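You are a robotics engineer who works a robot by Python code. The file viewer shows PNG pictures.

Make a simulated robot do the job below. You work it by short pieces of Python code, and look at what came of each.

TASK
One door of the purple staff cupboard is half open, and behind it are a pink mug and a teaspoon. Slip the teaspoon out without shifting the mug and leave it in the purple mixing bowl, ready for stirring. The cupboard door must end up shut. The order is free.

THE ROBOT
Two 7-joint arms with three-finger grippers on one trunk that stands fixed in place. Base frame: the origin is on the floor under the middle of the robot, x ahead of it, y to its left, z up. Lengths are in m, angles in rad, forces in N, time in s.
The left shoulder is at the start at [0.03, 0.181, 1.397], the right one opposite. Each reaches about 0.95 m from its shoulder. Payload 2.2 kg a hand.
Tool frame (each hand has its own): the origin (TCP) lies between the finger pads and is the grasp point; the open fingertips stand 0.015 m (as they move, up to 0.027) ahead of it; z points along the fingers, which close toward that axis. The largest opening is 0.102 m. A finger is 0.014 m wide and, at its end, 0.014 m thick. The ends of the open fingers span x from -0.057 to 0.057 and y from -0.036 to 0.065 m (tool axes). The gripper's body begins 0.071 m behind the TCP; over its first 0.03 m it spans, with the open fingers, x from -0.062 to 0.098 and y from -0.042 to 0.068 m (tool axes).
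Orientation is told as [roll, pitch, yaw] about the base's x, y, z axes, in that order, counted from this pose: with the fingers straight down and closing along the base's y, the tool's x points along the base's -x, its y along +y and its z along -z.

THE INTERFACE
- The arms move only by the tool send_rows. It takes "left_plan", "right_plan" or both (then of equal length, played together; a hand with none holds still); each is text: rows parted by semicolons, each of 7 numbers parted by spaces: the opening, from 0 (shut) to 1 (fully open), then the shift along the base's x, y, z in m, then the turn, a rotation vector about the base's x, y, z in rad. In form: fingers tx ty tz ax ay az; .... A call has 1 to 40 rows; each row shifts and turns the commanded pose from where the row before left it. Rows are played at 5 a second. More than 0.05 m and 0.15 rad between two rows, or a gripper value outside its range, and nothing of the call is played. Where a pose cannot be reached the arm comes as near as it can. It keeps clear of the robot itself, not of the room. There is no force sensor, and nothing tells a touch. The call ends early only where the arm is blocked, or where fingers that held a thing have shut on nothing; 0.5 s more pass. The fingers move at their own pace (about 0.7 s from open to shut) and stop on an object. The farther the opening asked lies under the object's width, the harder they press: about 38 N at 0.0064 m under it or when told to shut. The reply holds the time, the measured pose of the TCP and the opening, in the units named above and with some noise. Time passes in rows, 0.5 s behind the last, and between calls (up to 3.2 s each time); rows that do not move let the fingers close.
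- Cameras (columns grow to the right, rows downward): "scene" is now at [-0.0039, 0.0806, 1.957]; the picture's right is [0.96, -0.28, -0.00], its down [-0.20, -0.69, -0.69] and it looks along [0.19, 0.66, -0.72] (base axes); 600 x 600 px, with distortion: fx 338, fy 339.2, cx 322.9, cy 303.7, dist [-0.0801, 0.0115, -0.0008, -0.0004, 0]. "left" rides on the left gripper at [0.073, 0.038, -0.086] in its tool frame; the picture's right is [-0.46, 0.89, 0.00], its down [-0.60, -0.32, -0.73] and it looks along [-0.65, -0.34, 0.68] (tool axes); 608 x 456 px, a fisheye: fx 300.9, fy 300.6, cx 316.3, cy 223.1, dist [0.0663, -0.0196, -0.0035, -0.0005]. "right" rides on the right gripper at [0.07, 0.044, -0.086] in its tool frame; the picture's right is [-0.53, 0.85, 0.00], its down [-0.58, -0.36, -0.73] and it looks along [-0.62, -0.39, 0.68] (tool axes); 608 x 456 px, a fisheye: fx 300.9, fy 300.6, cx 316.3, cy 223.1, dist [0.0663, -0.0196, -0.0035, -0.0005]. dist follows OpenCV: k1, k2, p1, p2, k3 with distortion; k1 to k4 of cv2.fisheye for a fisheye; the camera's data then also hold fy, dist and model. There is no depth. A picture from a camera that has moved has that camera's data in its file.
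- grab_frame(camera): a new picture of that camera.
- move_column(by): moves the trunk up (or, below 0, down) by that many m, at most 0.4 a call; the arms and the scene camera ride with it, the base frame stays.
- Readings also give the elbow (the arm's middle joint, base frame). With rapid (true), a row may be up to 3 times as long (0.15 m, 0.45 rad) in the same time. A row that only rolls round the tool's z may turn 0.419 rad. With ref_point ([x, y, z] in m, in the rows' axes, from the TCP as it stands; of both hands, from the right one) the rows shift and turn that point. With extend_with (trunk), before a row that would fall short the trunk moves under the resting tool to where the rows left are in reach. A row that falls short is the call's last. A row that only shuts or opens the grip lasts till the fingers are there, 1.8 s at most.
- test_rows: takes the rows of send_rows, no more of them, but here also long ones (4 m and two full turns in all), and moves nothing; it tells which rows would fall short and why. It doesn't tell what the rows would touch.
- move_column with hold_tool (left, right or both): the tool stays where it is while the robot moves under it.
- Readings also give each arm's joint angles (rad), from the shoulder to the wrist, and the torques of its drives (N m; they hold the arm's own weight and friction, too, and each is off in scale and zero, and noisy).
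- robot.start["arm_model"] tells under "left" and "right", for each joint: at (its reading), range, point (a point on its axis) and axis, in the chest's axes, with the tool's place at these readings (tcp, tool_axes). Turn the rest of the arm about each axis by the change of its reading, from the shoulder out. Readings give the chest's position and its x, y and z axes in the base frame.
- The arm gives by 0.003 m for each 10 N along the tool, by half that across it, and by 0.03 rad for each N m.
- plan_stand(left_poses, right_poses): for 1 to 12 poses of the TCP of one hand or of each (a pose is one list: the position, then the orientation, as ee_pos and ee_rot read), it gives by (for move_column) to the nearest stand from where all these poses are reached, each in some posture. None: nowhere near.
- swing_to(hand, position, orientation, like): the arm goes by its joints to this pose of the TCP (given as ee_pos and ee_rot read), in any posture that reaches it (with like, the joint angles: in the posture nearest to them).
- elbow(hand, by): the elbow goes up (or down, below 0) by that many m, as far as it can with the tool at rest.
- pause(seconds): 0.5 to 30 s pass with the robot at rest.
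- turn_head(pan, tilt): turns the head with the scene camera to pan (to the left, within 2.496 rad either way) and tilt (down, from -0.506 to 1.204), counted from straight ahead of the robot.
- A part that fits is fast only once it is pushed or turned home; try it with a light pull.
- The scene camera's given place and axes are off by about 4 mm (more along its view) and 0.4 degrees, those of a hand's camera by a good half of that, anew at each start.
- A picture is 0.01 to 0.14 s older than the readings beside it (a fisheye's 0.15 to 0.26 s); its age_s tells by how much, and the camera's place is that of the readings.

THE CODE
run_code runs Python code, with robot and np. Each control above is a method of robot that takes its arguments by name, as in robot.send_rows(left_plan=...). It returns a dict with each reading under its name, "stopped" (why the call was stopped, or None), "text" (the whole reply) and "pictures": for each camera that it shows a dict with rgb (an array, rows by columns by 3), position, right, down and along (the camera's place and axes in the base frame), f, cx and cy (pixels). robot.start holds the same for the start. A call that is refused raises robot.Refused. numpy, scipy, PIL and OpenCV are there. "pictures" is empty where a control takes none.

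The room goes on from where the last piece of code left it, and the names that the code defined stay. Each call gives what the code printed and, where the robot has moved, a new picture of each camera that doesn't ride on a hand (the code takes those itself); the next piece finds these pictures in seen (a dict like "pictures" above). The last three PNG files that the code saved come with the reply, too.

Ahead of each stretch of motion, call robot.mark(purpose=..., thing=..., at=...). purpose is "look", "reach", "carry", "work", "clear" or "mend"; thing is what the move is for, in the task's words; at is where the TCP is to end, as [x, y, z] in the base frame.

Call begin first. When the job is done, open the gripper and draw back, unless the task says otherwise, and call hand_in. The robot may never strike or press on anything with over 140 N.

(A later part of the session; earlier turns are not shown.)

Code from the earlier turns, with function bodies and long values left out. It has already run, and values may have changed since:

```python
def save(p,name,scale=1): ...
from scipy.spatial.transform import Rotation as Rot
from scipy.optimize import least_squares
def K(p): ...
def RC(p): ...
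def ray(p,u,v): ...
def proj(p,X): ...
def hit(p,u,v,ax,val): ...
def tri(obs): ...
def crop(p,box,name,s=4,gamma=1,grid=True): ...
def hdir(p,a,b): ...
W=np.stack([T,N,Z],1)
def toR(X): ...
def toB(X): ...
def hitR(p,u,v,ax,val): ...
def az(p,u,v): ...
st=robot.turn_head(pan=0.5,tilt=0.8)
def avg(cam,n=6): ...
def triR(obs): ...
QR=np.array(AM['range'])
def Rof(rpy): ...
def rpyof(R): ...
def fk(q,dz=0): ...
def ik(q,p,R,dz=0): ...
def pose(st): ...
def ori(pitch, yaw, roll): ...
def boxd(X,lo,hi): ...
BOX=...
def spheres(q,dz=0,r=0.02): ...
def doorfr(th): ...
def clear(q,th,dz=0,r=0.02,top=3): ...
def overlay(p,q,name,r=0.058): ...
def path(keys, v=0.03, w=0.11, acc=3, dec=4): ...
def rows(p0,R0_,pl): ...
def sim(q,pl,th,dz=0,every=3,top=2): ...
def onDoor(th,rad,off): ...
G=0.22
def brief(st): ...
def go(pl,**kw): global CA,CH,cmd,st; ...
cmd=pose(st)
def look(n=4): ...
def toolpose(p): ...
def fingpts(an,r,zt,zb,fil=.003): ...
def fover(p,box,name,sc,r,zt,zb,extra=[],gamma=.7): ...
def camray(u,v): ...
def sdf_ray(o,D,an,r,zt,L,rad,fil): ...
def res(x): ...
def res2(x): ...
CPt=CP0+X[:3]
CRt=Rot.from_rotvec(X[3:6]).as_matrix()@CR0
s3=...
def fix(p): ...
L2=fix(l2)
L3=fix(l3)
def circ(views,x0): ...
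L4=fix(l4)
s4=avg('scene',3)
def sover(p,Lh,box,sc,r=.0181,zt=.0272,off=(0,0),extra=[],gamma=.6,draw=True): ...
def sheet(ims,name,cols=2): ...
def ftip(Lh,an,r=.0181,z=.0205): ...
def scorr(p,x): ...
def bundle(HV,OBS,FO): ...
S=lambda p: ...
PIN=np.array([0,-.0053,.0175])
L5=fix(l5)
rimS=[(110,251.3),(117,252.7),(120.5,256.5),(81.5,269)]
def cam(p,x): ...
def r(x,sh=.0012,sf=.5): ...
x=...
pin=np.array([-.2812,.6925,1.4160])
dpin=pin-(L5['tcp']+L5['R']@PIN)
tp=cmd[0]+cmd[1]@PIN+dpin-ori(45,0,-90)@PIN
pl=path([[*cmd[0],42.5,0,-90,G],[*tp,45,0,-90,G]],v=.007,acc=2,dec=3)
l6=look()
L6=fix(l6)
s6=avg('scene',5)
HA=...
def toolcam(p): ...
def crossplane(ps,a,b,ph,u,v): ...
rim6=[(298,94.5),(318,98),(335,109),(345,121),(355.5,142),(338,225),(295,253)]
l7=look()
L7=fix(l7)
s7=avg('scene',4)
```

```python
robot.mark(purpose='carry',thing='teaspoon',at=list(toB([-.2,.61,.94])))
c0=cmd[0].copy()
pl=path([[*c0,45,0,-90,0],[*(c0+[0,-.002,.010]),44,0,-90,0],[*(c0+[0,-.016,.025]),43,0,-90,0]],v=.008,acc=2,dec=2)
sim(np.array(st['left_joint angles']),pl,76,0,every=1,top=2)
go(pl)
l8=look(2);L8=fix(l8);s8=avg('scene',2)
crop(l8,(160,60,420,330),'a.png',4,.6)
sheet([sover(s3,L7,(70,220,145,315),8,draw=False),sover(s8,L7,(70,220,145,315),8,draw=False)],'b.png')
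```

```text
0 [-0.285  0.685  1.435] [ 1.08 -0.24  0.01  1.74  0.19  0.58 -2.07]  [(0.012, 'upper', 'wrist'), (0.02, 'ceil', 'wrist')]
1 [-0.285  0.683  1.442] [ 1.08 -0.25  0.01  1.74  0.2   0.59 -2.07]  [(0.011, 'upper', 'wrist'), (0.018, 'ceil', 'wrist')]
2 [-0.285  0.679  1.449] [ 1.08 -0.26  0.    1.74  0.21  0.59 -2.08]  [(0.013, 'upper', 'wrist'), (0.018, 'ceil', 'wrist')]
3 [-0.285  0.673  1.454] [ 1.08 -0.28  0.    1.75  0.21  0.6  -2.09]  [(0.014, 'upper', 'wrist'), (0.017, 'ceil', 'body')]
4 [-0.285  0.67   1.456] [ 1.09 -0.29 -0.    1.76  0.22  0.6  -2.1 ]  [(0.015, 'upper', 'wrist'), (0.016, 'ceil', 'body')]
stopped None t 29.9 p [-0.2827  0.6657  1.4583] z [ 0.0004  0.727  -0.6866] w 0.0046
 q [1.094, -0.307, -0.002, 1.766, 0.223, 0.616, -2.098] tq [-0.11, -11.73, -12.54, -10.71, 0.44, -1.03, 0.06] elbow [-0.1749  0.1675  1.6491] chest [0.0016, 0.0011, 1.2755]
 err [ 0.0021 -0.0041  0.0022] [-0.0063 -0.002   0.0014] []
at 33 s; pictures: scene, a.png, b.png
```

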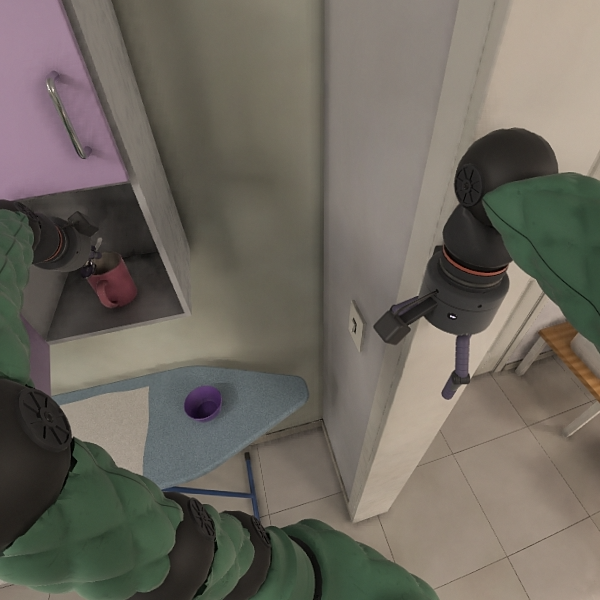

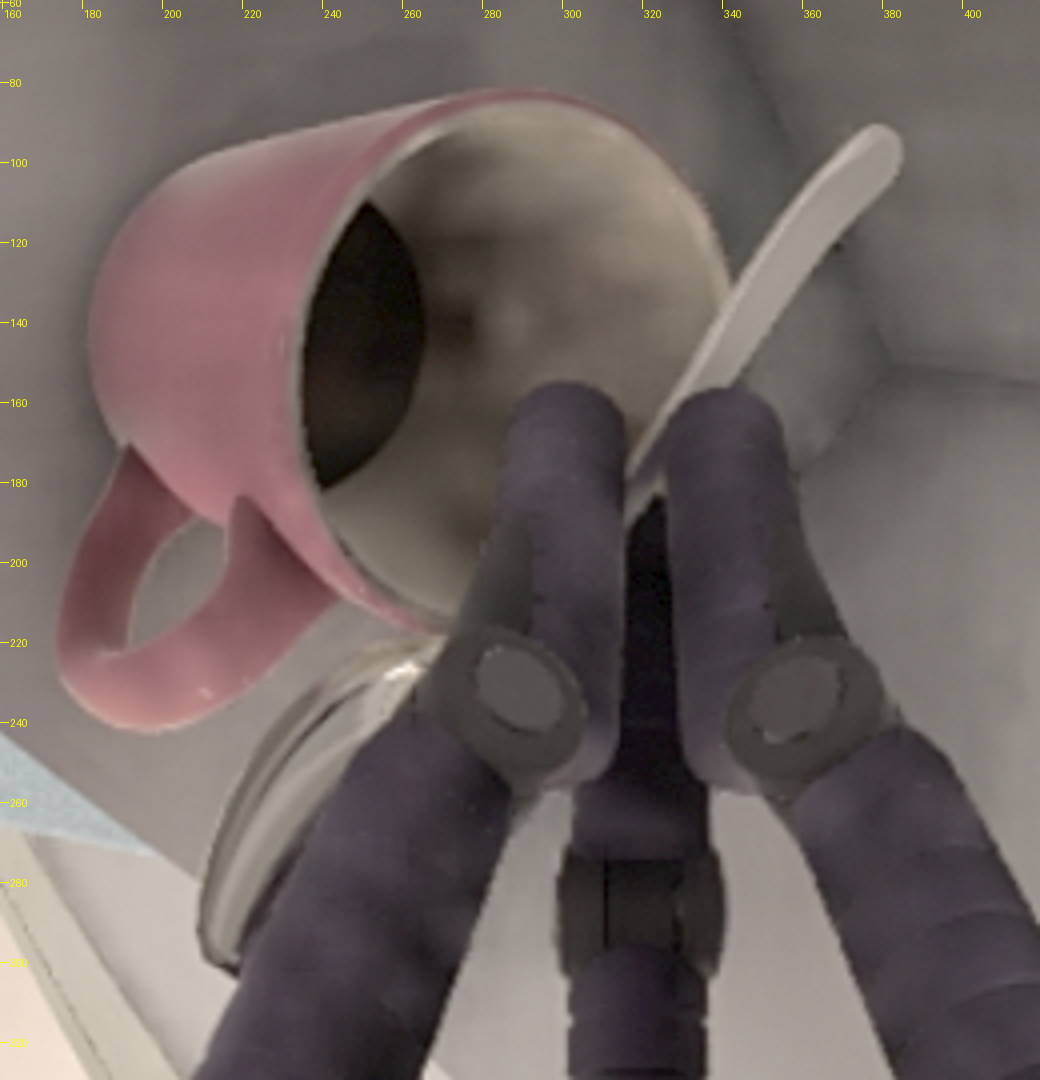

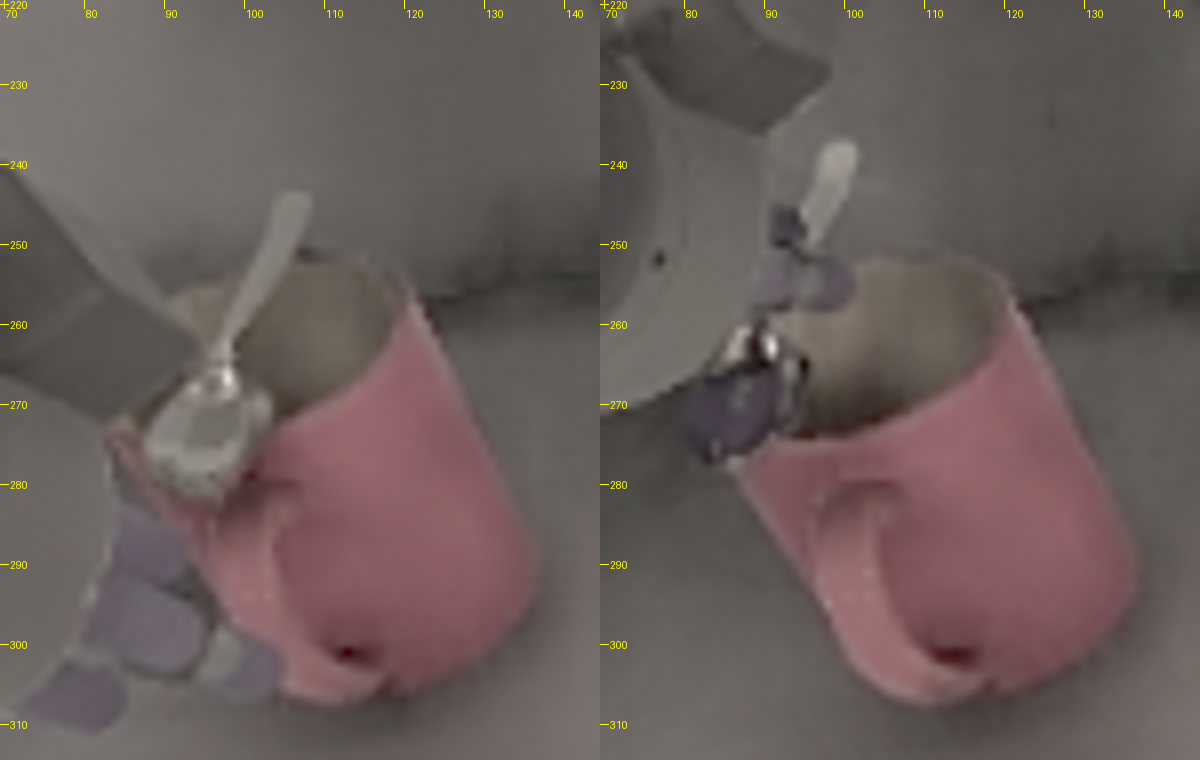

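```python
BR=circ([(L3,[(205,97),(230,70.2),(255.7,96),(229,122.7),(212.3,78),(248,115)]),(S(s3),[(183.5,405),(206,384.7),(221.5,399),(198,419.2),(190,390.5),(213,413.5)])],[-.21,.64,.88,.057]);print('rim',BR)
print('floor',circ([(L3,[(211,97),(224,82.3),(237.5,95),(224,110)]),(S(s3),[(196.5,411),(208.5,400.4),(216.7,406),(200,404)])],[-.21,.64,.83,.03]))
def intool(u,v,x=0):
    c=toolcam(L8);d=ray(c,u,v);return c['position']+d*(x-c['position'][0])/d[0]
SP=np.array([intool(*uv) for uv in [(215,300),(322,178),(340,150),(353,128),(368,106),(382.5,91.5)]]);print(SP)
def follow(q,pl_keys,q5,**kw):
    out=[];yaw=pl_keys[0][4];pl=path(pl_keys,**kw);n=len(pl);info=[]
    for i,(p,R,g) in enumerate(pl):
        pit=np.degrees(np.arcsin(-R[2,2]));t5=np.interp((i+1)/n,*q5)
        qa=q.copy();qa[4]=t5
        for it in range(40):
            x,Rx,pts,axs=fk(qa);Rt=ori(pit,yaw,-90)
            e=np.r_[p-x,.3*Rot.from_matrix(Rt@Rx.T).as_rotvec()]
            if np.linalg.norm(e)<1e-4:break
            J=np.r_[np.cross(axs,x-pts).T,.3*axs.T];J[:,4]=[0,0,0,0,0,-.3]
            dq=np.linalg.pinv(J)@e;dq*=min(1,.2/abs(dq).max());yaw+=np.degrees(dq[4]);dq[4]=0;qa=np.clip(qa+dq,QR[:,0]+.05,QR[:,1]-.05)
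        q=qa;out.append((p,ori(pit,yaw,-90),g));info.append((pit,yaw,q.copy()))
    return out,info
qn=np.array(st['left_joint angles'])
kc=[[*cmd[0],43,0,-90,0,.022],[-.278,.57,1.457,43,0,-90,0,.03],[-.255,.485,1.42,43,0,-90,0,.035],[-.22,.475,1.27,40,0,-90,0,.04],[-.203,.53,1.11,34,0,-90,0,.035],[-.2,.605,.99,28,0,-90,0,.025]]
plc,info=follow(qn,kc,([0,.2,.45,1],[.22,.2,0,0]))
for i,((p,R,g),(pit,yaw,q)) in enumerate(zip(plc,info)):print(i,np.round(p,3),round(pit),round(yaw,1),np.round(q,2),clear(q,76,0,.01,2))
print(robot.test_rows(left_plan=rows(*cmd,plc))['text'])
```

```text
rim (array([-0.1982,  0.6133,  0.9278,  0.0554]), np.float64(0.0018933018605766377))
floor (array([-0.198 ,  0.6113,  0.8775,  0.0307]), np.float64(0.0005122841565401853))
[[ 0.     -0.0486 -0.0262]
 [ 0.      0.0009  0.0225]
 [ 0.      0.0107  0.0382]
 [ 0.      0.019   0.053 ]
 [ 0.      0.0297  0.0693]
 [ 0.      0.0401  0.0793]]
0 [-0.285  0.662  1.456] 43 0.5 [ 1.09 -0.31  0.    1.77  0.22  0.6  -2.09] [(0.019, 'ceil', 'body'), (0.02, 'upper', 'wrist')]
1 [-0.284  0.647  1.457] 43 1.4 [ 1.1  -0.35  0.    1.82  0.21  0.59 -2.08] [(0.025, 'door', 'cam'), (0.027, 'ceil', 'body')]
2 [-0.283  0.622  1.457] 43 2.7 [ 1.11 -0.42  0.01  1.88  0.21  0.59 -2.07] [(0.021, 'door', 'cam'), (0.031, 'ceil', 'cam')]
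3 [-0.281  0.596  1.457] 43 4.1 [ 1.13 -0.49  0.01  1.95  0.2   0.59 -2.05] [(0.018, 'door', 'cam'), (0.045, 'upper', 'cam')]
4 [-0.278  0.567  1.457] 43 5.8 [ 1.14 -0.57  0.01  2.02  0.19  0.59 -2.02] [(0.015, 'door', 'cam'), (0.064, 'upper', 'cam')]
5 [-0.273  0.538  1.452] 43 8.0 [ 1.15 -0.65  0.01  2.1   0.15  0.58 -1.97] [(0.014, 'door', 'cam'), (0.093, 'upper', 'cam')]
6 [-0.265  0.508  1.441] 43 10.0 [ 1.16 -0.74  0.01  2.19  0.12  0.57 -1.92] [(0.015, 'door', 'cam'), (0.092, 'dh', 'body')]
7 [-0.255  0.485  1.42 ] 43 11.0 [ 1.15 -0.82  0.02  2.29  0.08  0.53 -1.88] [(0.02, 'door', 'cam'), (0.073, 'dh', 'cam')]
8 [-0.244  0.48   1.387] 43 10.9 [ 1.12 -0.85  0.06  2.38  0.05  0.42 -1.84] [(0.029, 'door', 'cam'), (0.063, 'dh', 'cam')]
9 [-0.235  0.477  1.351] 42 11.1 [ 1.1  -0.86  0.11  2.46  0.01  0.3  -1.8 ] [(0.037, 'door', 'cam'), (0.064, 'dh', 'cam')]
10 [-0.227  0.476  1.314] 41 11.2 [ 1.1  -0.88  0.2   2.52  0.    0.15 -1.78] [(0.044, 'door', 'cam'), (0.067, 'dh', 'cam')]
11 [-0.221  0.475  1.275] 40 11.5 [ 1.1  -0.92  0.38  2.52  0.   -0.   -1.78] [(0.051, 'door', 'cam'), (0.07, 'dh', 'cam')]
12 [-0.215  0.479  1.236] 39 11.8 [ 1.1  -0.9   0.52  2.52  0.   -0.18 -1.77] [(0.057, 'door', 'cam'), (0.078, 'dh', 'cam')]
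13 [-0.211  0.49   1.2  ] 38 11.7 [ 1.09 -0.82  0.64  2.49  0.   -0.38 -1.77] [(0.066, 'door', 'cam'), (0.101, 'dh', 'cam')]
14 [-0.207  0.504  1.165] 36 11.6 [ 1.08 -0.72  0.77  2.42  0.   -0.56 -1.77] [(0.086, 'door', 'cam'), (0.13, 'dh', 'cam')]
15 [-0.204  0.519  1.133] 35 11.6 [ 1.08 -0.61  0.88  2.32  0.   -0.72 -1.77] [(0.101, 'door', 'fore0'), (0.124, 'dh', 'fore0')]
16 [-0.203  0.534  1.101] 34 11.8 [ 1.08 -0.51  0.99  2.21  0.   -0.84 -1.77] [(0.093, 'door', 'fore0'), (0.11, 'dh', 'fore0')]
17 [-0.202  0.549  1.072] 32 12.0 [ 1.07 -0.4   1.07  2.1   0.   -0.94 -1.77] [(0.089, 'door', 'fore0'), (0.105, 'dh', 'fore0')]
18 [-0.201  0.566  1.045] 31 12.1 [ 1.07 -0.3   1.14  1.98  0.   -1.01 -1.76] [(0.085, 'door', 'up2'), (0.102, 'dh', 'fore0')]
19 [-0.2    0.582  1.022] 30 12.2 [ 1.07 -0.2   1.18  1.87  0.   -1.06 -1.76] [(0.087, 'door', 'up2'), (0.098, 'dh', 'up2')]
20 [-0.2    0.594  1.005] 29 12.2 [ 1.07 -0.13  1.2   1.79  0.   -1.08 -1.76] [(0.085, 'board', 'fing'), (0.089, 'door', 'up2')]
21 [-0.2    0.601  0.995] 28 12.3 [ 1.06 -0.09  1.21  1.74  0.   -1.1  -1.76] [(0.075, 'board', 'fing'), (0.091, 'door', 'up2')]
22 [-0.2    0.605  0.99 ] 28 12.3 [ 1.06 -0.06  1.22  1.71  0.   -1.11 -1.76] [(0.07, 'board', 'fing'), (0.092, 'door', 'up2')]
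left hand would fall short: row 7, 8, 9, 10, 11, 12, 17, 18, 19, 20, 21, 22, 23 (row 7: the arm would meet the robot's body; short by 0.01 m and 0.017 rad; another posture of the arm reaches the last pose; with extend_with the robot looks for a place from which the rows are in reach)
at 36 s; pictures: scene
```

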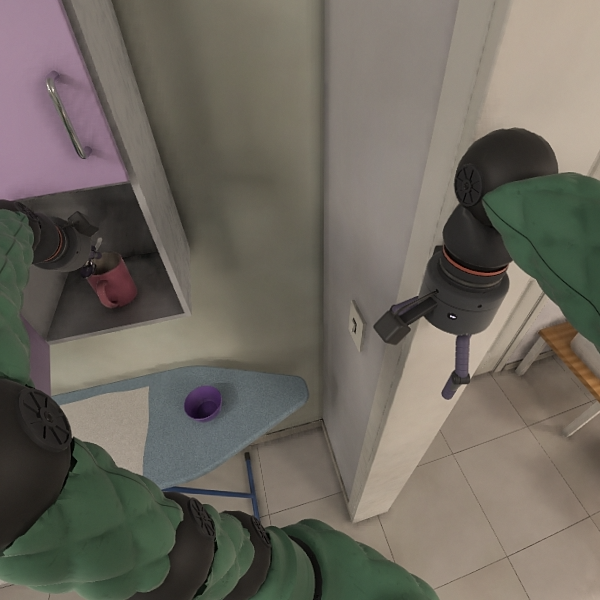

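```python
def show(plc,info,every=2,th=76):
    for i,((p,R,g),(pit,yaw,q)) in enumerate(zip(plc,info)):
        if i%every==0 or i==len(plc)-1:print(i+1,np.round(p,3),round(pit),round(yaw,1),np.round(q,2),clear(q,th,0,.01,2),'end',np.round(p+R@SP[-1],3))
kc=[[*cmd[0],43,0,-90,0,.022],[-.272,.59,1.464,47,0,-90,0,.03],[-.245,.515,1.44,60,0,-90,0,.035],[-.22,.505,1.30,62,0,-90,0,.04],[-.203,.53,1.13,42,0,-90,0,.04],[-.198,.605,.99,28,0,-90,0,.025]]
for t5 in (0,-.3,.2,-.6):
    plc,info=follow(qn,kc,([0,.2,.45,1],[.22,.2,t5,t5]))
    if t5==0:show(plc,info)
    print(t5,robot.test_rows(left_plan=rows(*cmd,plc))['text'])
```

```text
1 [-0.284  0.663  1.458] 43 0.3 [ 1.09 -0.31  0.    1.77  0.22  0.61 -2.09] [(0.017, 'ceil', 'body'), (0.018, 'upper', 'wrist')] end [-0.285  0.748  1.433]
3 [-0.279  0.624  1.463] 45 0.6 [ 1.11 -0.4  -0.01  1.84  0.21  0.65 -2.08] [(0.022, 'ceil', 'cam'), (0.025, 'door', 'cam')] end [-0.28   0.709  1.436]
5 [-0.267  0.569  1.462] 50 -0.8 [ 1.13 -0.5  -0.02  1.92  0.18  0.78 -2.09] [(0.026, 'door', 'cam'), (0.042, 'upper', 'cam')] end [-0.265  0.651  1.428]
7 [-0.245  0.515  1.441] 60 -6.5 [ 1.11 -0.55 -0.03  1.97  0.11  0.98 -2.11] [(0.039, 'door', 'cam'), (0.074, 'upper', 'cam')] end [-0.237  0.589  1.392]
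9 [-0.23   0.507  1.373] 62 -4.3 [ 1.06 -0.6   0.04  2.13  0.03  0.8  -2.  ] [(0.053, 'door', 'cam'), (0.072, 'floor', 'fing')] end [-0.224  0.58   1.322]
11 [-0.22   0.505  1.298] 62 -1.9 [ 1.06 -0.59  0.13  2.26  0.    0.57 -1.94] [(0.062, 'door', 'cam'), (0.069, 'floor', 'fing')] end [-0.217  0.578  1.247]
13 [-0.211  0.511  1.223] 55 3.0 [ 1.06 -0.57  0.27  2.4   0.    0.15 -1.87] [(0.069, 'door', 'cam'), (0.083, 'floor', 'link')] end [-0.215  0.589  1.18 ]
15 [-0.204  0.526  1.148] 44 8.2 [ 1.07 -0.44  0.51  2.43  0.   -0.46 -1.8 ] [(0.092, 'door', 'fore0'), (0.111, 'floor', 'cam')] end [-0.216  0.61   1.122]
17 [-0.2    0.549  1.077] 36 10.6 [ 1.07 -0.21  0.75  2.27  0.   -0.91 -1.78] [(0.078, 'door', 'up2'), (0.097, 'dh', 'fore0')] end [-0.217  0.635  1.062]
19 [-0.198  0.582  1.022] 31 11.6 [ 1.06  0.01  0.89  2.05  0.   -1.14 -1.77] [(0.084, 'door', 'up2'), (0.093, 'dh', 'up2')] end [-0.216  0.669  1.015]
21 [-0.198  0.601  0.995] 28 12.0 [ 1.06  0.13  0.92  1.92  0.   -1.21 -1.76] [(0.074, 'board', 'fing'), (0.089, 'door', 'up2')] end [-0.217  0.688  0.992]
22 [-0.198  0.605  0.99 ] 28 12.1 [ 1.06  0.15  0.93  1.9   0.   -1.22 -1.76] [(0.07, 'board', 'fing'), (0.09, 'door', 'up2')] end [-0.217  0.692  0.988]
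0 every row is in reach
-0.3 every row is in reach
0.2 every row is in reach
-0.6 every row is in reach
at 40 s; pictures: scene
```

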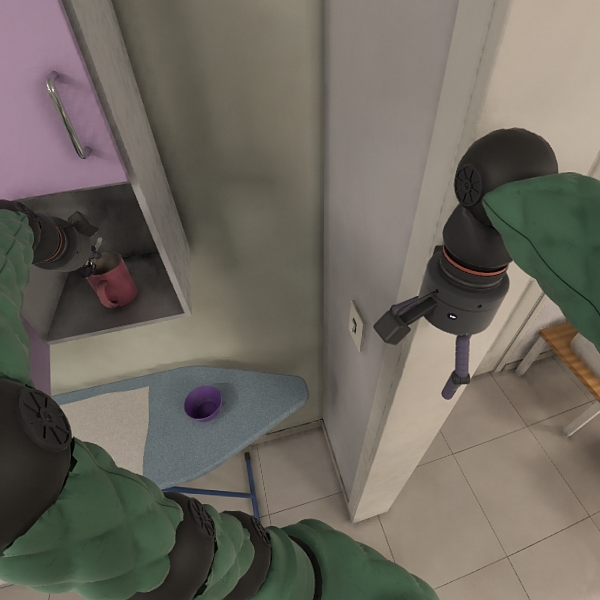

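```python
kc[-1][:3]=[-.198,.61,.985]
plc,info=follow(qn,kc,([0,.2,.45,1],[.22,.2,0,0]));YAW=info[-1][1]
robot.mark(purpose='carry',thing='teaspoon',at=list(toB([-.198,.613,.936])))
go(plc)
l9=look(2);L9=fix(l9);s9=avg('scene',2);print(L9['tcp'],YAW)
crop(l9,(0,0,608,456),'a.png',2,.8);crop(s9,(40,220,280,480),'b.png',4,.7)
```

```text
stopped None t 45.8 p [-0.1981  0.6049  0.9867] z [-0.1811  0.8607 -0.4757] w 0.0046
 q [1.066, -0.009, 1.143, 1.766, -0.009, -1.136, -1.761] tq [-1.46, -13.53, -11.73, -3.11, -0.2, -1.46, 0.08] elbow [-0.2075  0.3747  1.4407] chest [0.0023, 0.0016, 1.2758]
 err [-0.0001 -0.0051  0.0017] [-0.007  -0.0015 -0.0022] []
[-0.1972  0.6071  0.9862] 12.008583319687366
at 49 s; pictures: scene, a.png, b.png
```

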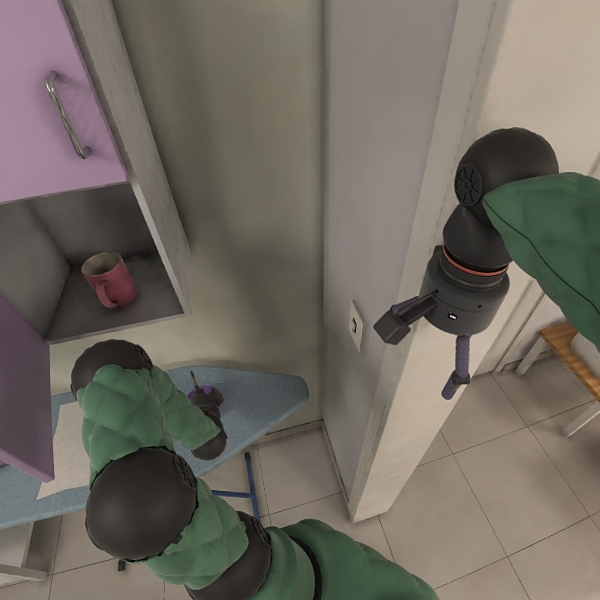

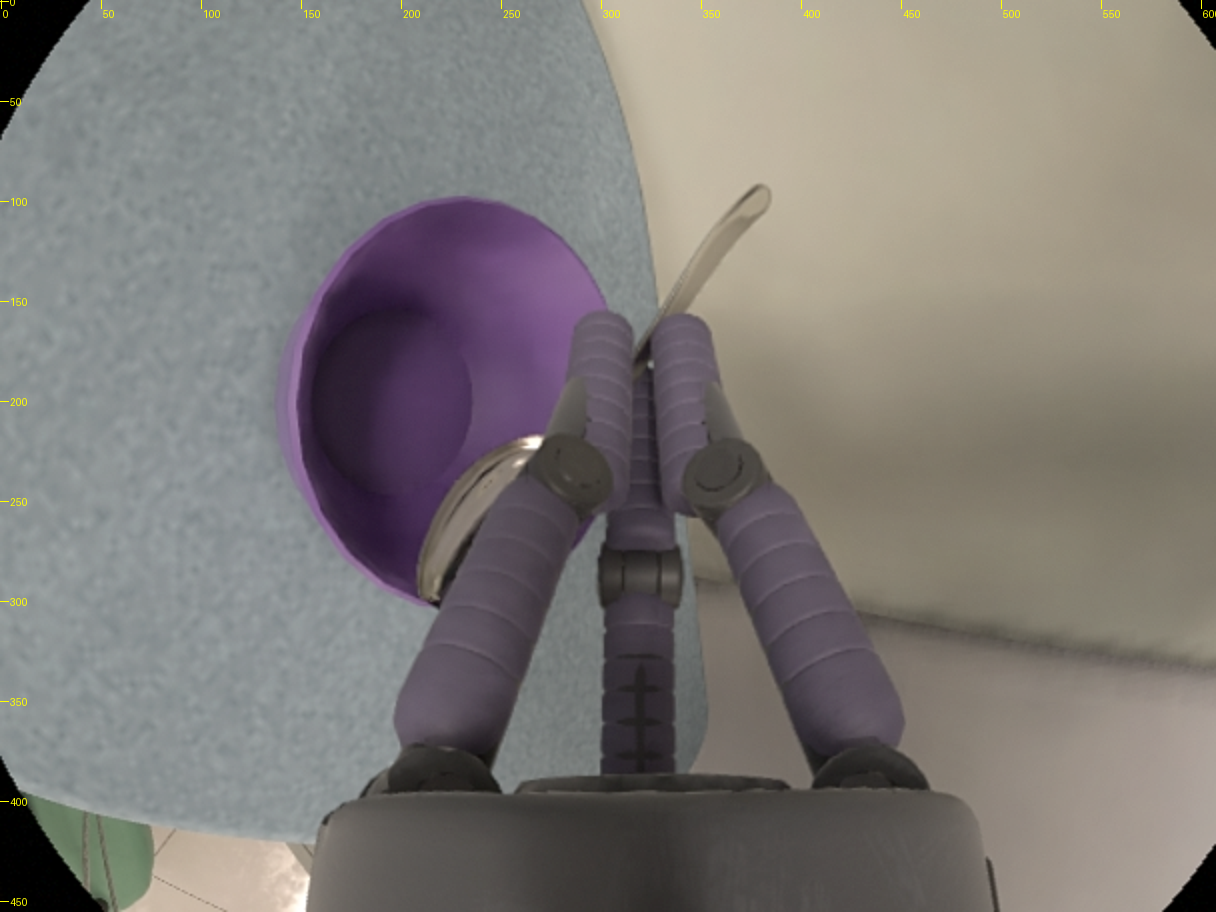

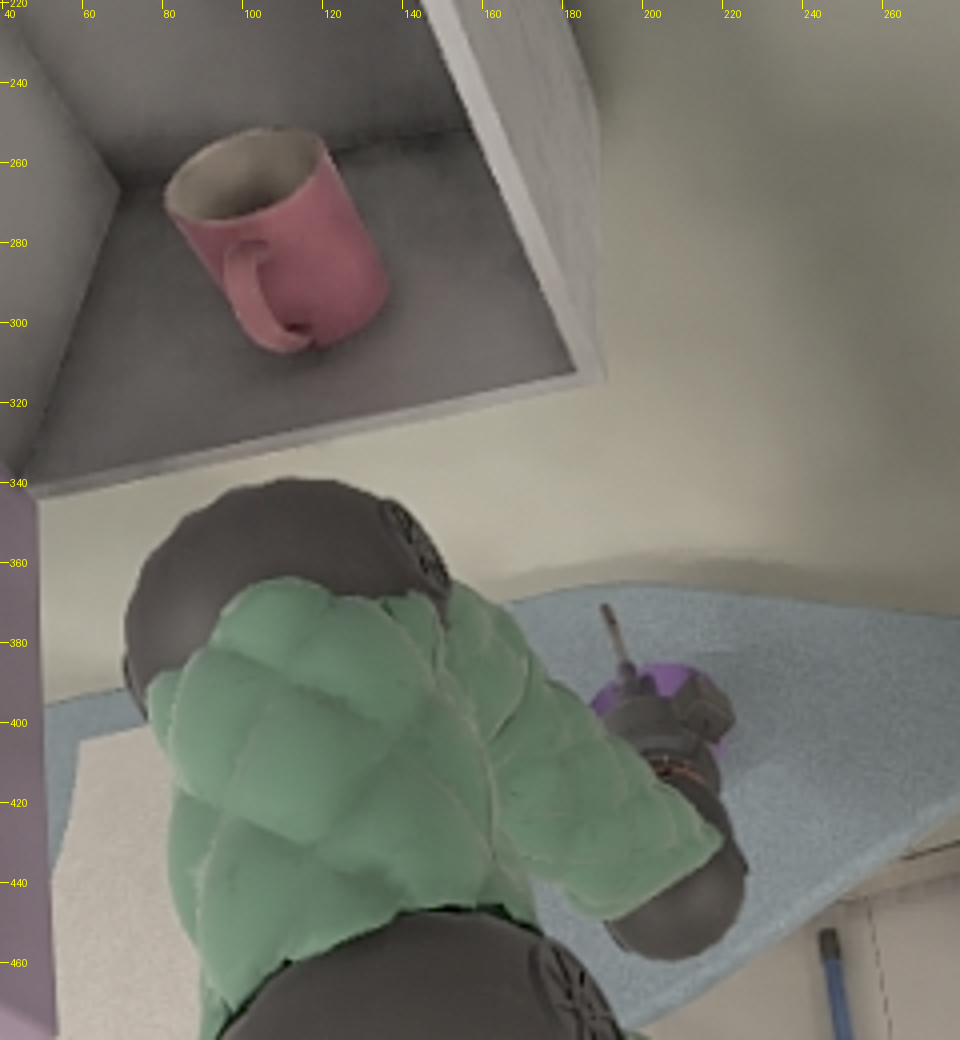

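```python
def tool_view(p,Lh):
    c=dict(p);c['position']=Lh['R'].T@(toR(p['position'])-Lh['tcp']);c['right'],c['down'],c['along']=(Lh['R'].T@W.T@RC(p)).T;return c
print('side box',tri([(tool_view(S(s4),L4),73,225),(tool_view(S(s9),L9),216,397)]))
rim9=[(230,97.3),(258,102),(280,118),(297,142),(200,104),(176,122),(156,152),(145,185),(144,205),(150,235),(170,273),(195,293),(290,266)]
rimL3=[(205,97),(230,70.2),(255.7,96),(229,122.7),(212.3,78),(248,115)]
B,e=circ([(L9,rim9),(L3,rimL3)],[-.2,.61,.93,.055]);print(B,e)
for z in (.922,.926,.93):
    pts_=np.array([hitR(L9,u,v,2,z)[:2] for u,v in rim9]);f=least_squares(lambda c:np.hypot(*(pts_-c[:2]).T)-c[2],[*pts_.mean(0),0.05]);print(z,f.x,abs(f.fun).max())
Fl,e=circ([(L9,[(197,153),(235.5,198),(198,246.5),(156,200),(225,167),(225,232)]),(L3,[(211,97),(224,82.3),(237.5,95),(224,110)])],[-.2,.61,.88,.03]);print(Fl,e)
# proximal link of finger B: axis points in its radial plane
c=toolcam(L9);nB=np.array([.5,.866,0])
for uv in [(284,238),(260,270),(240,310),(223,355),(219,392)]:
    d=ray(c,*uv);Xl=c['position']-d*(c['position']@nB)/(d@nB);print(np.hypot(*Xl[:2]),Xl[2])
crop(l9,(120,80,400,320),'a.png',4,.7)
```

```text
side box (array([-0.0463,  0.0249, -0.106 ]), [array([ 0.1, -0. ]), array([-0.,  0.])])
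[-0.1985  0.6135  0.9323  0.0538] 0.001765777657862691
0.922 [-0.1935  0.6199  0.0579] 0.0008385442936336279
0.926 [-0.1954  0.6176  0.0562] 0.0008140387923548029
0.93 [-0.1973  0.6152  0.0545] 0.0007895332909065161
[-0.2002  0.6102  0.889   0.0295] 0.0015712662296733099
0.014613525662855911 -0.018586982001208327
0.021324086391342038 -0.03389101054909759
0.02533623157627264 -0.048100227039998056
0.027864759004069338 -0.061007207424414164
0.02754581820467455 -0.06993838725305773
at 49 s; pictures: a.png
```

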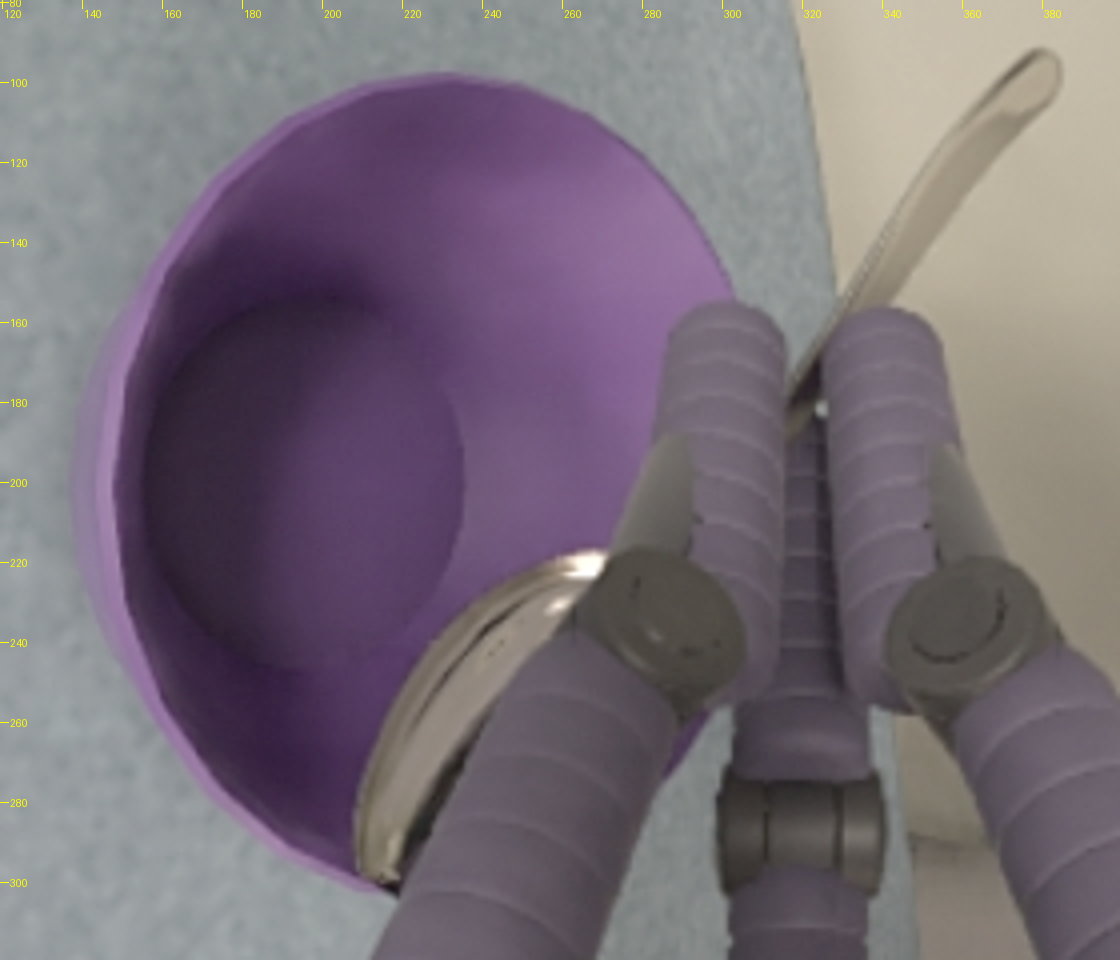

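```python
fw=np.array([-np.sin(np.radians(YAW)),np.cos(np.radians(YAW)),0])
tp=np.array([-.1975,.615,.9365])+.006*fw-[.0005,-.0035,.0013]
pl=path([[*cmd[0],28,YAW,-90,0],[*(tp+[0,0,.022]),24.5,YAW,-90,0],[*tp,22.2,YAW,-90,0]],v=.012,acc=2,dec=4)
robot.mark(purpose='carry',thing='teaspoon',at=list(toB(tp)))
go(pl)
l10=look(2);L10=fix(l10);print(L10['tcp'])
rimpts=[[-.1975+.0545*np.cos(t),.615+.0545*np.sin(t),.93] for t in np.linspace(0,2*np.pi,30)]
fover(L10,(130,70,420,390),'a.png',4,.0095,.026,-.02,extra=rimpts)
```

```text
stopped None t 51.4 p [-0.1976  0.6201  0.9387] z [-0.1903  0.9087 -0.3717] w 0.0046
 q [1.094, 0.211, 1.213, 1.538, -0.061, -1.311, -1.749] tq [-0.74, -12.5, -8.14, -1.54, 0.15, -0.46, 0.02] elbow [-0.2111  0.4014  1.3686] chest [0.0021, 0.0015, 1.2764]
 err [ 0.0017 -0.0042  0.0035] [ 0.0065  0.0014 -0.0032] []
[-0.1966  0.6217  0.9386]
at 51 s; pictures: scene, a.png
```

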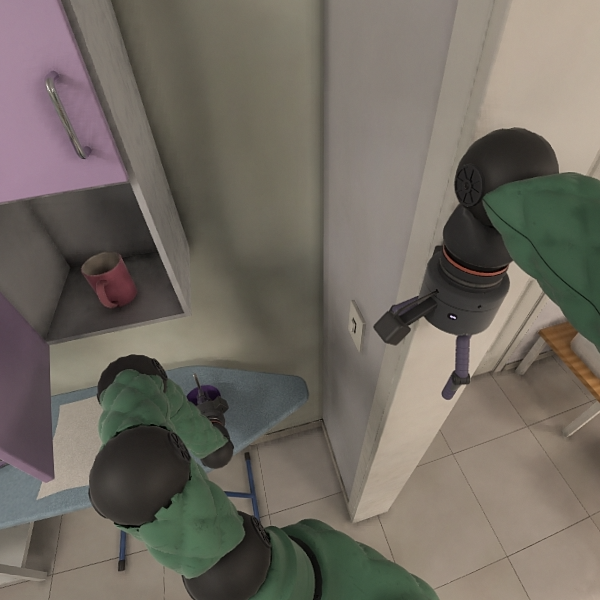

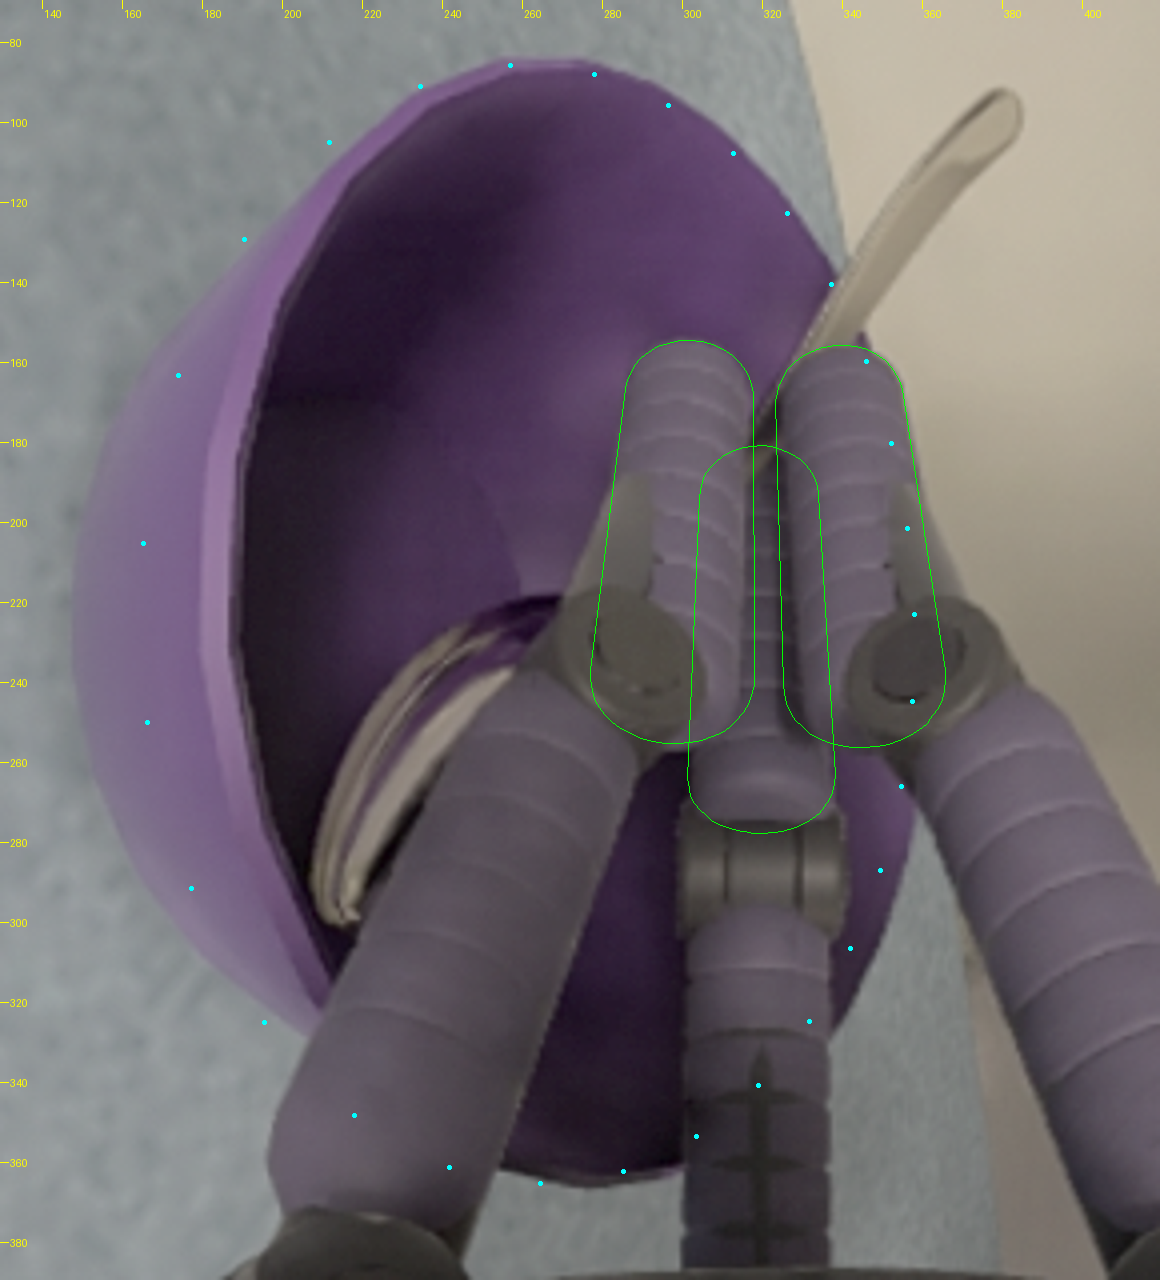

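```python
rim10=[(256,83.5),(275,84),(294,90.5),(310,102),(325,118),(338,137),(234,92),(213,111),(195,143),(181,183),(179,232),(189,281),(206,322),(275,366),(298,363),(339,327),(350,305),(358,275)]
for Rr in (.053,.054,.055):
    def rr(x):
        nrm=np.array([x[3],x[4],1]);o=toR(L10['position']);out=[]
        for u,v in rim10:
            d=toR(ray(L10,u,v));Xp=o+d*((x[:3]-o)@nrm)/(d@nrm);out.append(np.linalg.norm(Xp-x[:3])-Rr)
        return out
    f=least_squares(rr,[-.198,.614,.933,0,0]);print(Rr,f.x,abs(f.fun).max())
print(L10['tcp']+SP@L10['R'].T)
```

```text
0.053 [-0.1988  0.6144  0.9353 -0.003   0.0536] 0.0006306874454774375
0.054 [-0.1977  0.6157  0.934  -0.003   0.0536] 0.0006425872403667057
0.055 [-0.1966  0.617   0.9327 -0.003   0.0536] 0.000654487061514511
[[-0.1879  0.5802  0.9032]
 [-0.201   0.6425  0.9311]
 [-0.2047  0.6604  0.9343]
 [-0.2082  0.6768  0.9365]
 [-0.2121  0.6955  0.9404]
 [-0.2148  0.7084  0.9463]]
at 51 s; pictures: none, as the robot has not moved
```

```python
c0=cmd[0]+[0,0,.003];Rc=cmd[1]
endp=c0-.025*fw+[0,0,.06]
robot.mark(purpose='clear',thing='teaspoon',at=list(toB(endp)))
pl=[(c0,Rc,0.),(c0,Rc,0.),(c0,Rc,G),(c0,Rc,G)]+path([[*c0,22.2,YAW,-90,G],[*(c0-.003*fw+[0,0,.025]),22.2,YAW,-90,G],[*endp,22.2,YAW,-90,G]],v=.016,acc=3,dec=2)
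go(pl)
l11=look(2);L11=fix(l11);print(L11['tcp'])
crop(l11,(100,20,400,320),'a.png',4,.7)
```

```text
stopped None t 54.3 p [-0.1925  0.5944  1.0002] z [-0.1896  0.9057 -0.3791] w 0.0201
 q [1.068, -0.021, 1.204, 1.773, -0.031, -1.297, -1.754] tq [-1.25, -13.53, -10.55, -1.97, -0.22, -1.67, 0.14] elbow [-0.2056  0.3712  1.4321] chest [0.0013, 0.0012, 1.2761]
 err [ 0.0016 -0.0055  0.002 ] [-0.0013 -0.0003 -0.0032] []
[-0.1915  0.5956  0.9983]
at 54 s; pictures: scene, a.png
```

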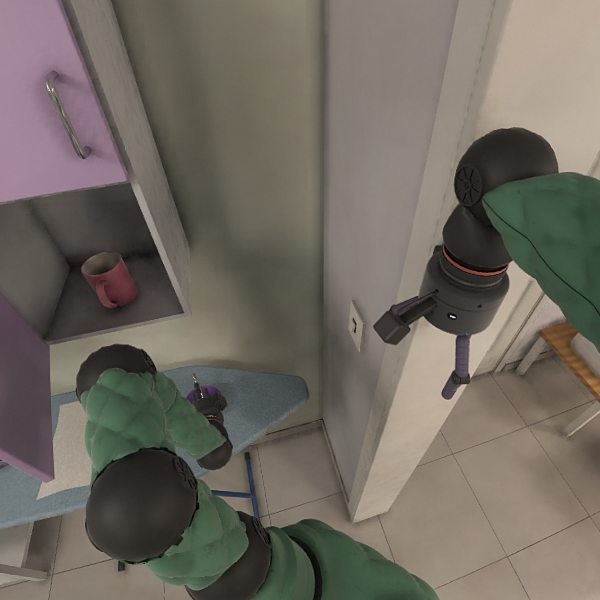

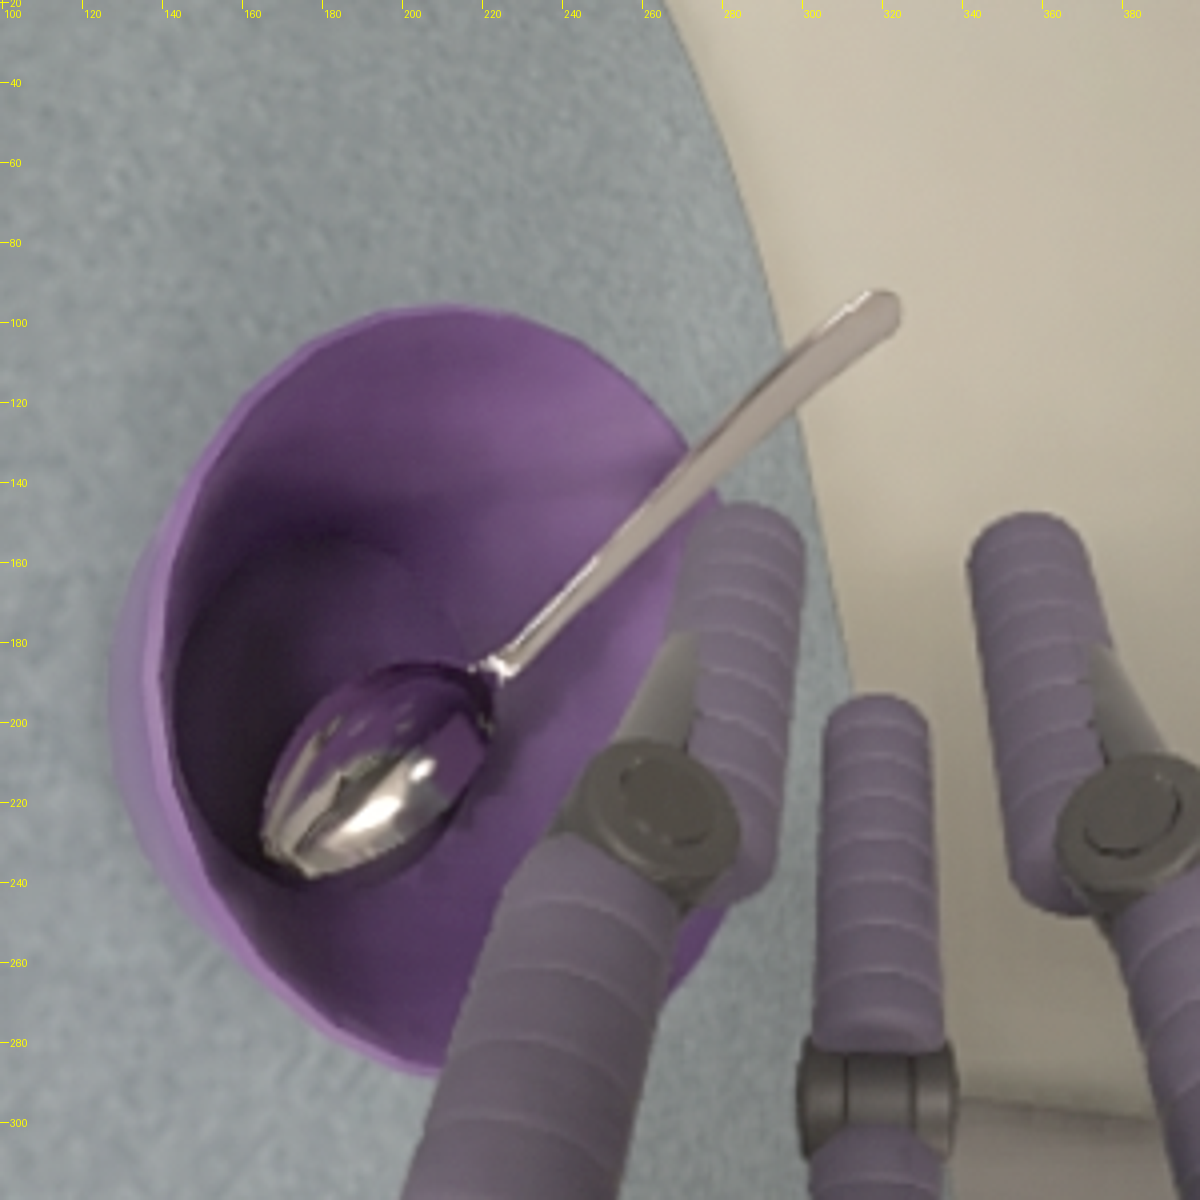

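```python
HINGE=np.array([-.426,.587]);TH=76.
u_,v_=doorfr(TH)
for uv in [(240,81),(258,51),(152,243)]:
    o=toR(L2['position']);d=toR(ray(L2,*uv));Xd=o+d*((HINGE-o[:2])@v_)/(d[:2]@v_);print((Xd[:2]-HINGE)@u_,Xd[2])
print('h3 feet',hitR(S(s4),87.5,150,1,.585),hitR(S(s4),55,76,1,.585), 'door edge',hitR(L2,152,243,2,1.609),hitR(L2,170,254,2,1.609))
_sph=spheres
def spheres(q,dz=0,r=.02):
    n,C,rad=_sph(q,dz,r);x,R,_,_=fk(q,dz);return n+['box'],np.r_[C,[x+R@[-.044,.025,-.106]]],np.r_[rad,.03]
def clear(q,th,dz=0,r=0.02,top=3,skip=()):
    n,C,rad=spheres(q,dz,r);out=[];m=np.array([k in skip for k in n])*9
    for k,(lo,hi) in BOX.items():
        d=boxd(C,lo,hi)-rad;i=d.argmin();out.append((round(float(d[i]),3),k,n[i]))
    u,v=doorfr(th);D=np.c_[(C[:,:2]-HINGE)@u,(C[:,:2]-HINGE)@v,C[:,2]]
    for k,lo,hi in (('door',[0,0,1.305],[.292,.015,1.612]),('dh',[.235,-.04,1.34],[.262,0,1.47])):
        d=boxd(D,lo,hi)-rad+(m if k=='door' else 0);i=d.argmin();out.append((round(float(d[i]),3),k,n[i]))
    return sorted(out)[:top]
FP=np.concatenate([fingpts(an,.0175,.0268,-.019,.002) for an in (90,210,330)])
def push(th,pit,yaw,gap=0,rad=.245,z=1.515):
    u,v=doorfr(th);Q=FP@ori(pit,yaw,-90).T;c=Q[(Q[:,:2]@v).argmax()]
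    return [*(HINGE+rad*u-gap*v-c[:2]),z,pit,yaw,-90,G]
qn=np.array(st['left_joint angles'])
kt=[[*cmd[0],22.2,YAW,-90,G],[-.255,.52,1.065,14,16,-90,G],[-.335,.44,1.13,8,21,-90,G],[-.42,.355,1.22,4,22,-90,G],[-.46,.31,1.38,3,8,-90,G],push(76,5,-14,.03)]
plt_=path(kt,v=.042,dec=2);qq=sim(qn,plt_,76,0,every=2,top=2)
kp=[push(t,5,y) for t,y in [(76,-18),(62,-30),(48,-38),(34,-39),(20,-36),(8,-32),(0,-30)]]
for t,k in zip((76,62,48,34,20,8,0),kp):
    qq,e=ik(qq,np.array(k[:3]),ori(*k[3:6]));print(t,np.round(k[:3],3),np.round(qq,2),round(e,3),clear(qq,t,0,.018,2,skip=('fing',)))
print(robot.test_rows(left_plan=rows(*cmd,plt_+[(np.array(k[:3]),ori(*k[3:6]),G) for k in kp]))['text'])
```

```text
0.2601649885812745 1.4409242920981309
0.2626896037730508 1.334079732562501
0.27382967249882423 1.6130714007896687
h3 feet [-0.1745  0.585   1.6649] [-0.1744  0.585   1.7543] door edge [-0.3571  0.3155  1.609 ] [-0.3464  0.3176  1.609 ]
0 [-0.2    0.59   1.006] [ 1.09 -0.03  1.21  1.77 -0.04 -1.31 -1.75]  [(0.084, 'board', 'fing'), (0.09, 'door', 'up2')]
2 [-0.235  0.544  1.045] [ 1.24 -0.16  1.24  1.92 -0.17 -1.45 -1.72]  [(0.066, 'door', 'up2'), (0.084, 'dh', 'up2')]
4 [-0.282  0.491  1.088] [ 1.49 -0.29  1.24  2.06 -0.38 -1.55 -1.67]  [(0.037, 'door', 'fore0'), (0.061, 'dh', 'fore0')]
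6 [-0.334  0.441  1.129] [ 1.8  -0.39  1.18  2.14 -0.64 -1.59 -1.59]  [(0.028, 'door', 'fore0'), (0.06, 'dh', 'fore0')]
8 [-0.384  0.391  1.173] [ 2.14 -0.43  1.1   2.16 -0.95 -1.62 -1.45]  [(0.047, 'door', 'fore0'), (0.081, 'dh', 'fore0')]
10 [-0.425  0.35   1.231] [ 2.23 -0.49  0.98  2.17 -1.18 -1.65 -1.25] ERR0.086 [(0.02, 'door', 'box'), (0.061, 'dh', 'body')]
12 [-0.45   0.322  1.306] [ 2.23 -0.54  0.83  2.13 -1.47 -1.81 -0.99] ERR0.209 [(-0.048, 'door', 'body'), (-0.011, 'dh', 'body')]
14 [-0.46   0.31   1.387] [ 2.23 -0.54  0.7   2.01 -1.61 -1.99 -0.78] ERR0.254 [(-0.055, 'door', 'body'), (-0.041, 'dh', 'body')]
16 [-0.444  0.314  1.465] [ 2.23 -0.52  0.53  1.91 -1.63 -1.99 -0.62] ERR0.215 [(-0.06, 'dh', 'body'), (-0.041, 'door', 'body')]
18 [-0.423  0.323  1.515] [ 2.23 -0.47  0.39  1.86 -1.63 -1.99 -0.52] ERR0.177 [(-0.036, 'door', 'box'), (-0.022, 'dh', 'body')]
76 [-0.395  0.333  1.515] [ 2.23 -0.47  0.34  1.92 -1.66 -1.99 -0.55] 0.153 [(-0.046, 'door', 'body'), (-0.022, 'dh', 'body')]
62 [-0.342  0.359  1.515] [ 2.23 -0.42  0.2   1.99 -1.74 -1.99 -0.61] 0.095 [(-0.019, 'dh', 'body'), (-0.016, 'door', 'link')]
48 [-0.294  0.396  1.515] [ 2.23 -0.39  0.06  2.08 -1.76 -1.99 -0.61] 0.055 [(0.002, 'dh', 'link'), (0.01, 'door', 'link')]
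34 [-0.238  0.425  1.515] [ 2.23 -0.5   0.01  2.21 -1.71 -1.99 -0.55] 0.037 [(0.015, 'dh', 'fing'), (0.035, 'door', 'link')]
20 [-0.194  0.47   1.515] [ 1.94 -0.62 -0.01  2.3  -1.62 -1.76 -0.46] 0.0 [(0.024, 'dh', 'link'), (0.033, 'door', 'link')]
8 [-0.179  0.52   1.515] [ 1.63 -0.62 -0.01  2.3  -1.56 -1.39 -0.43] 0.0 [(0.026, 'dh', 'link'), (0.031, 'door', 'link')]
0 [-0.176  0.554  1.515] [ 1.46 -0.58 -0.01  2.26 -1.52 -1.19 -0.45] 0.0 [(0.024, 'side', 'fing'), (0.027, 'dh', 'link')]
left hand would fall short: row 10, 11, 12, 13, 14, 15, 16, 17, 18, 19, 20, 21, 22, 23, 24 (row 10: joint 1 at its end (1 is at the shoulder); short by 0.015 m and 0.0 rad; another posture of the arm reaches the last pose; with extend_with the robot looks for a place from which the rows are in reach)
at 54 s; pictures: scene
```

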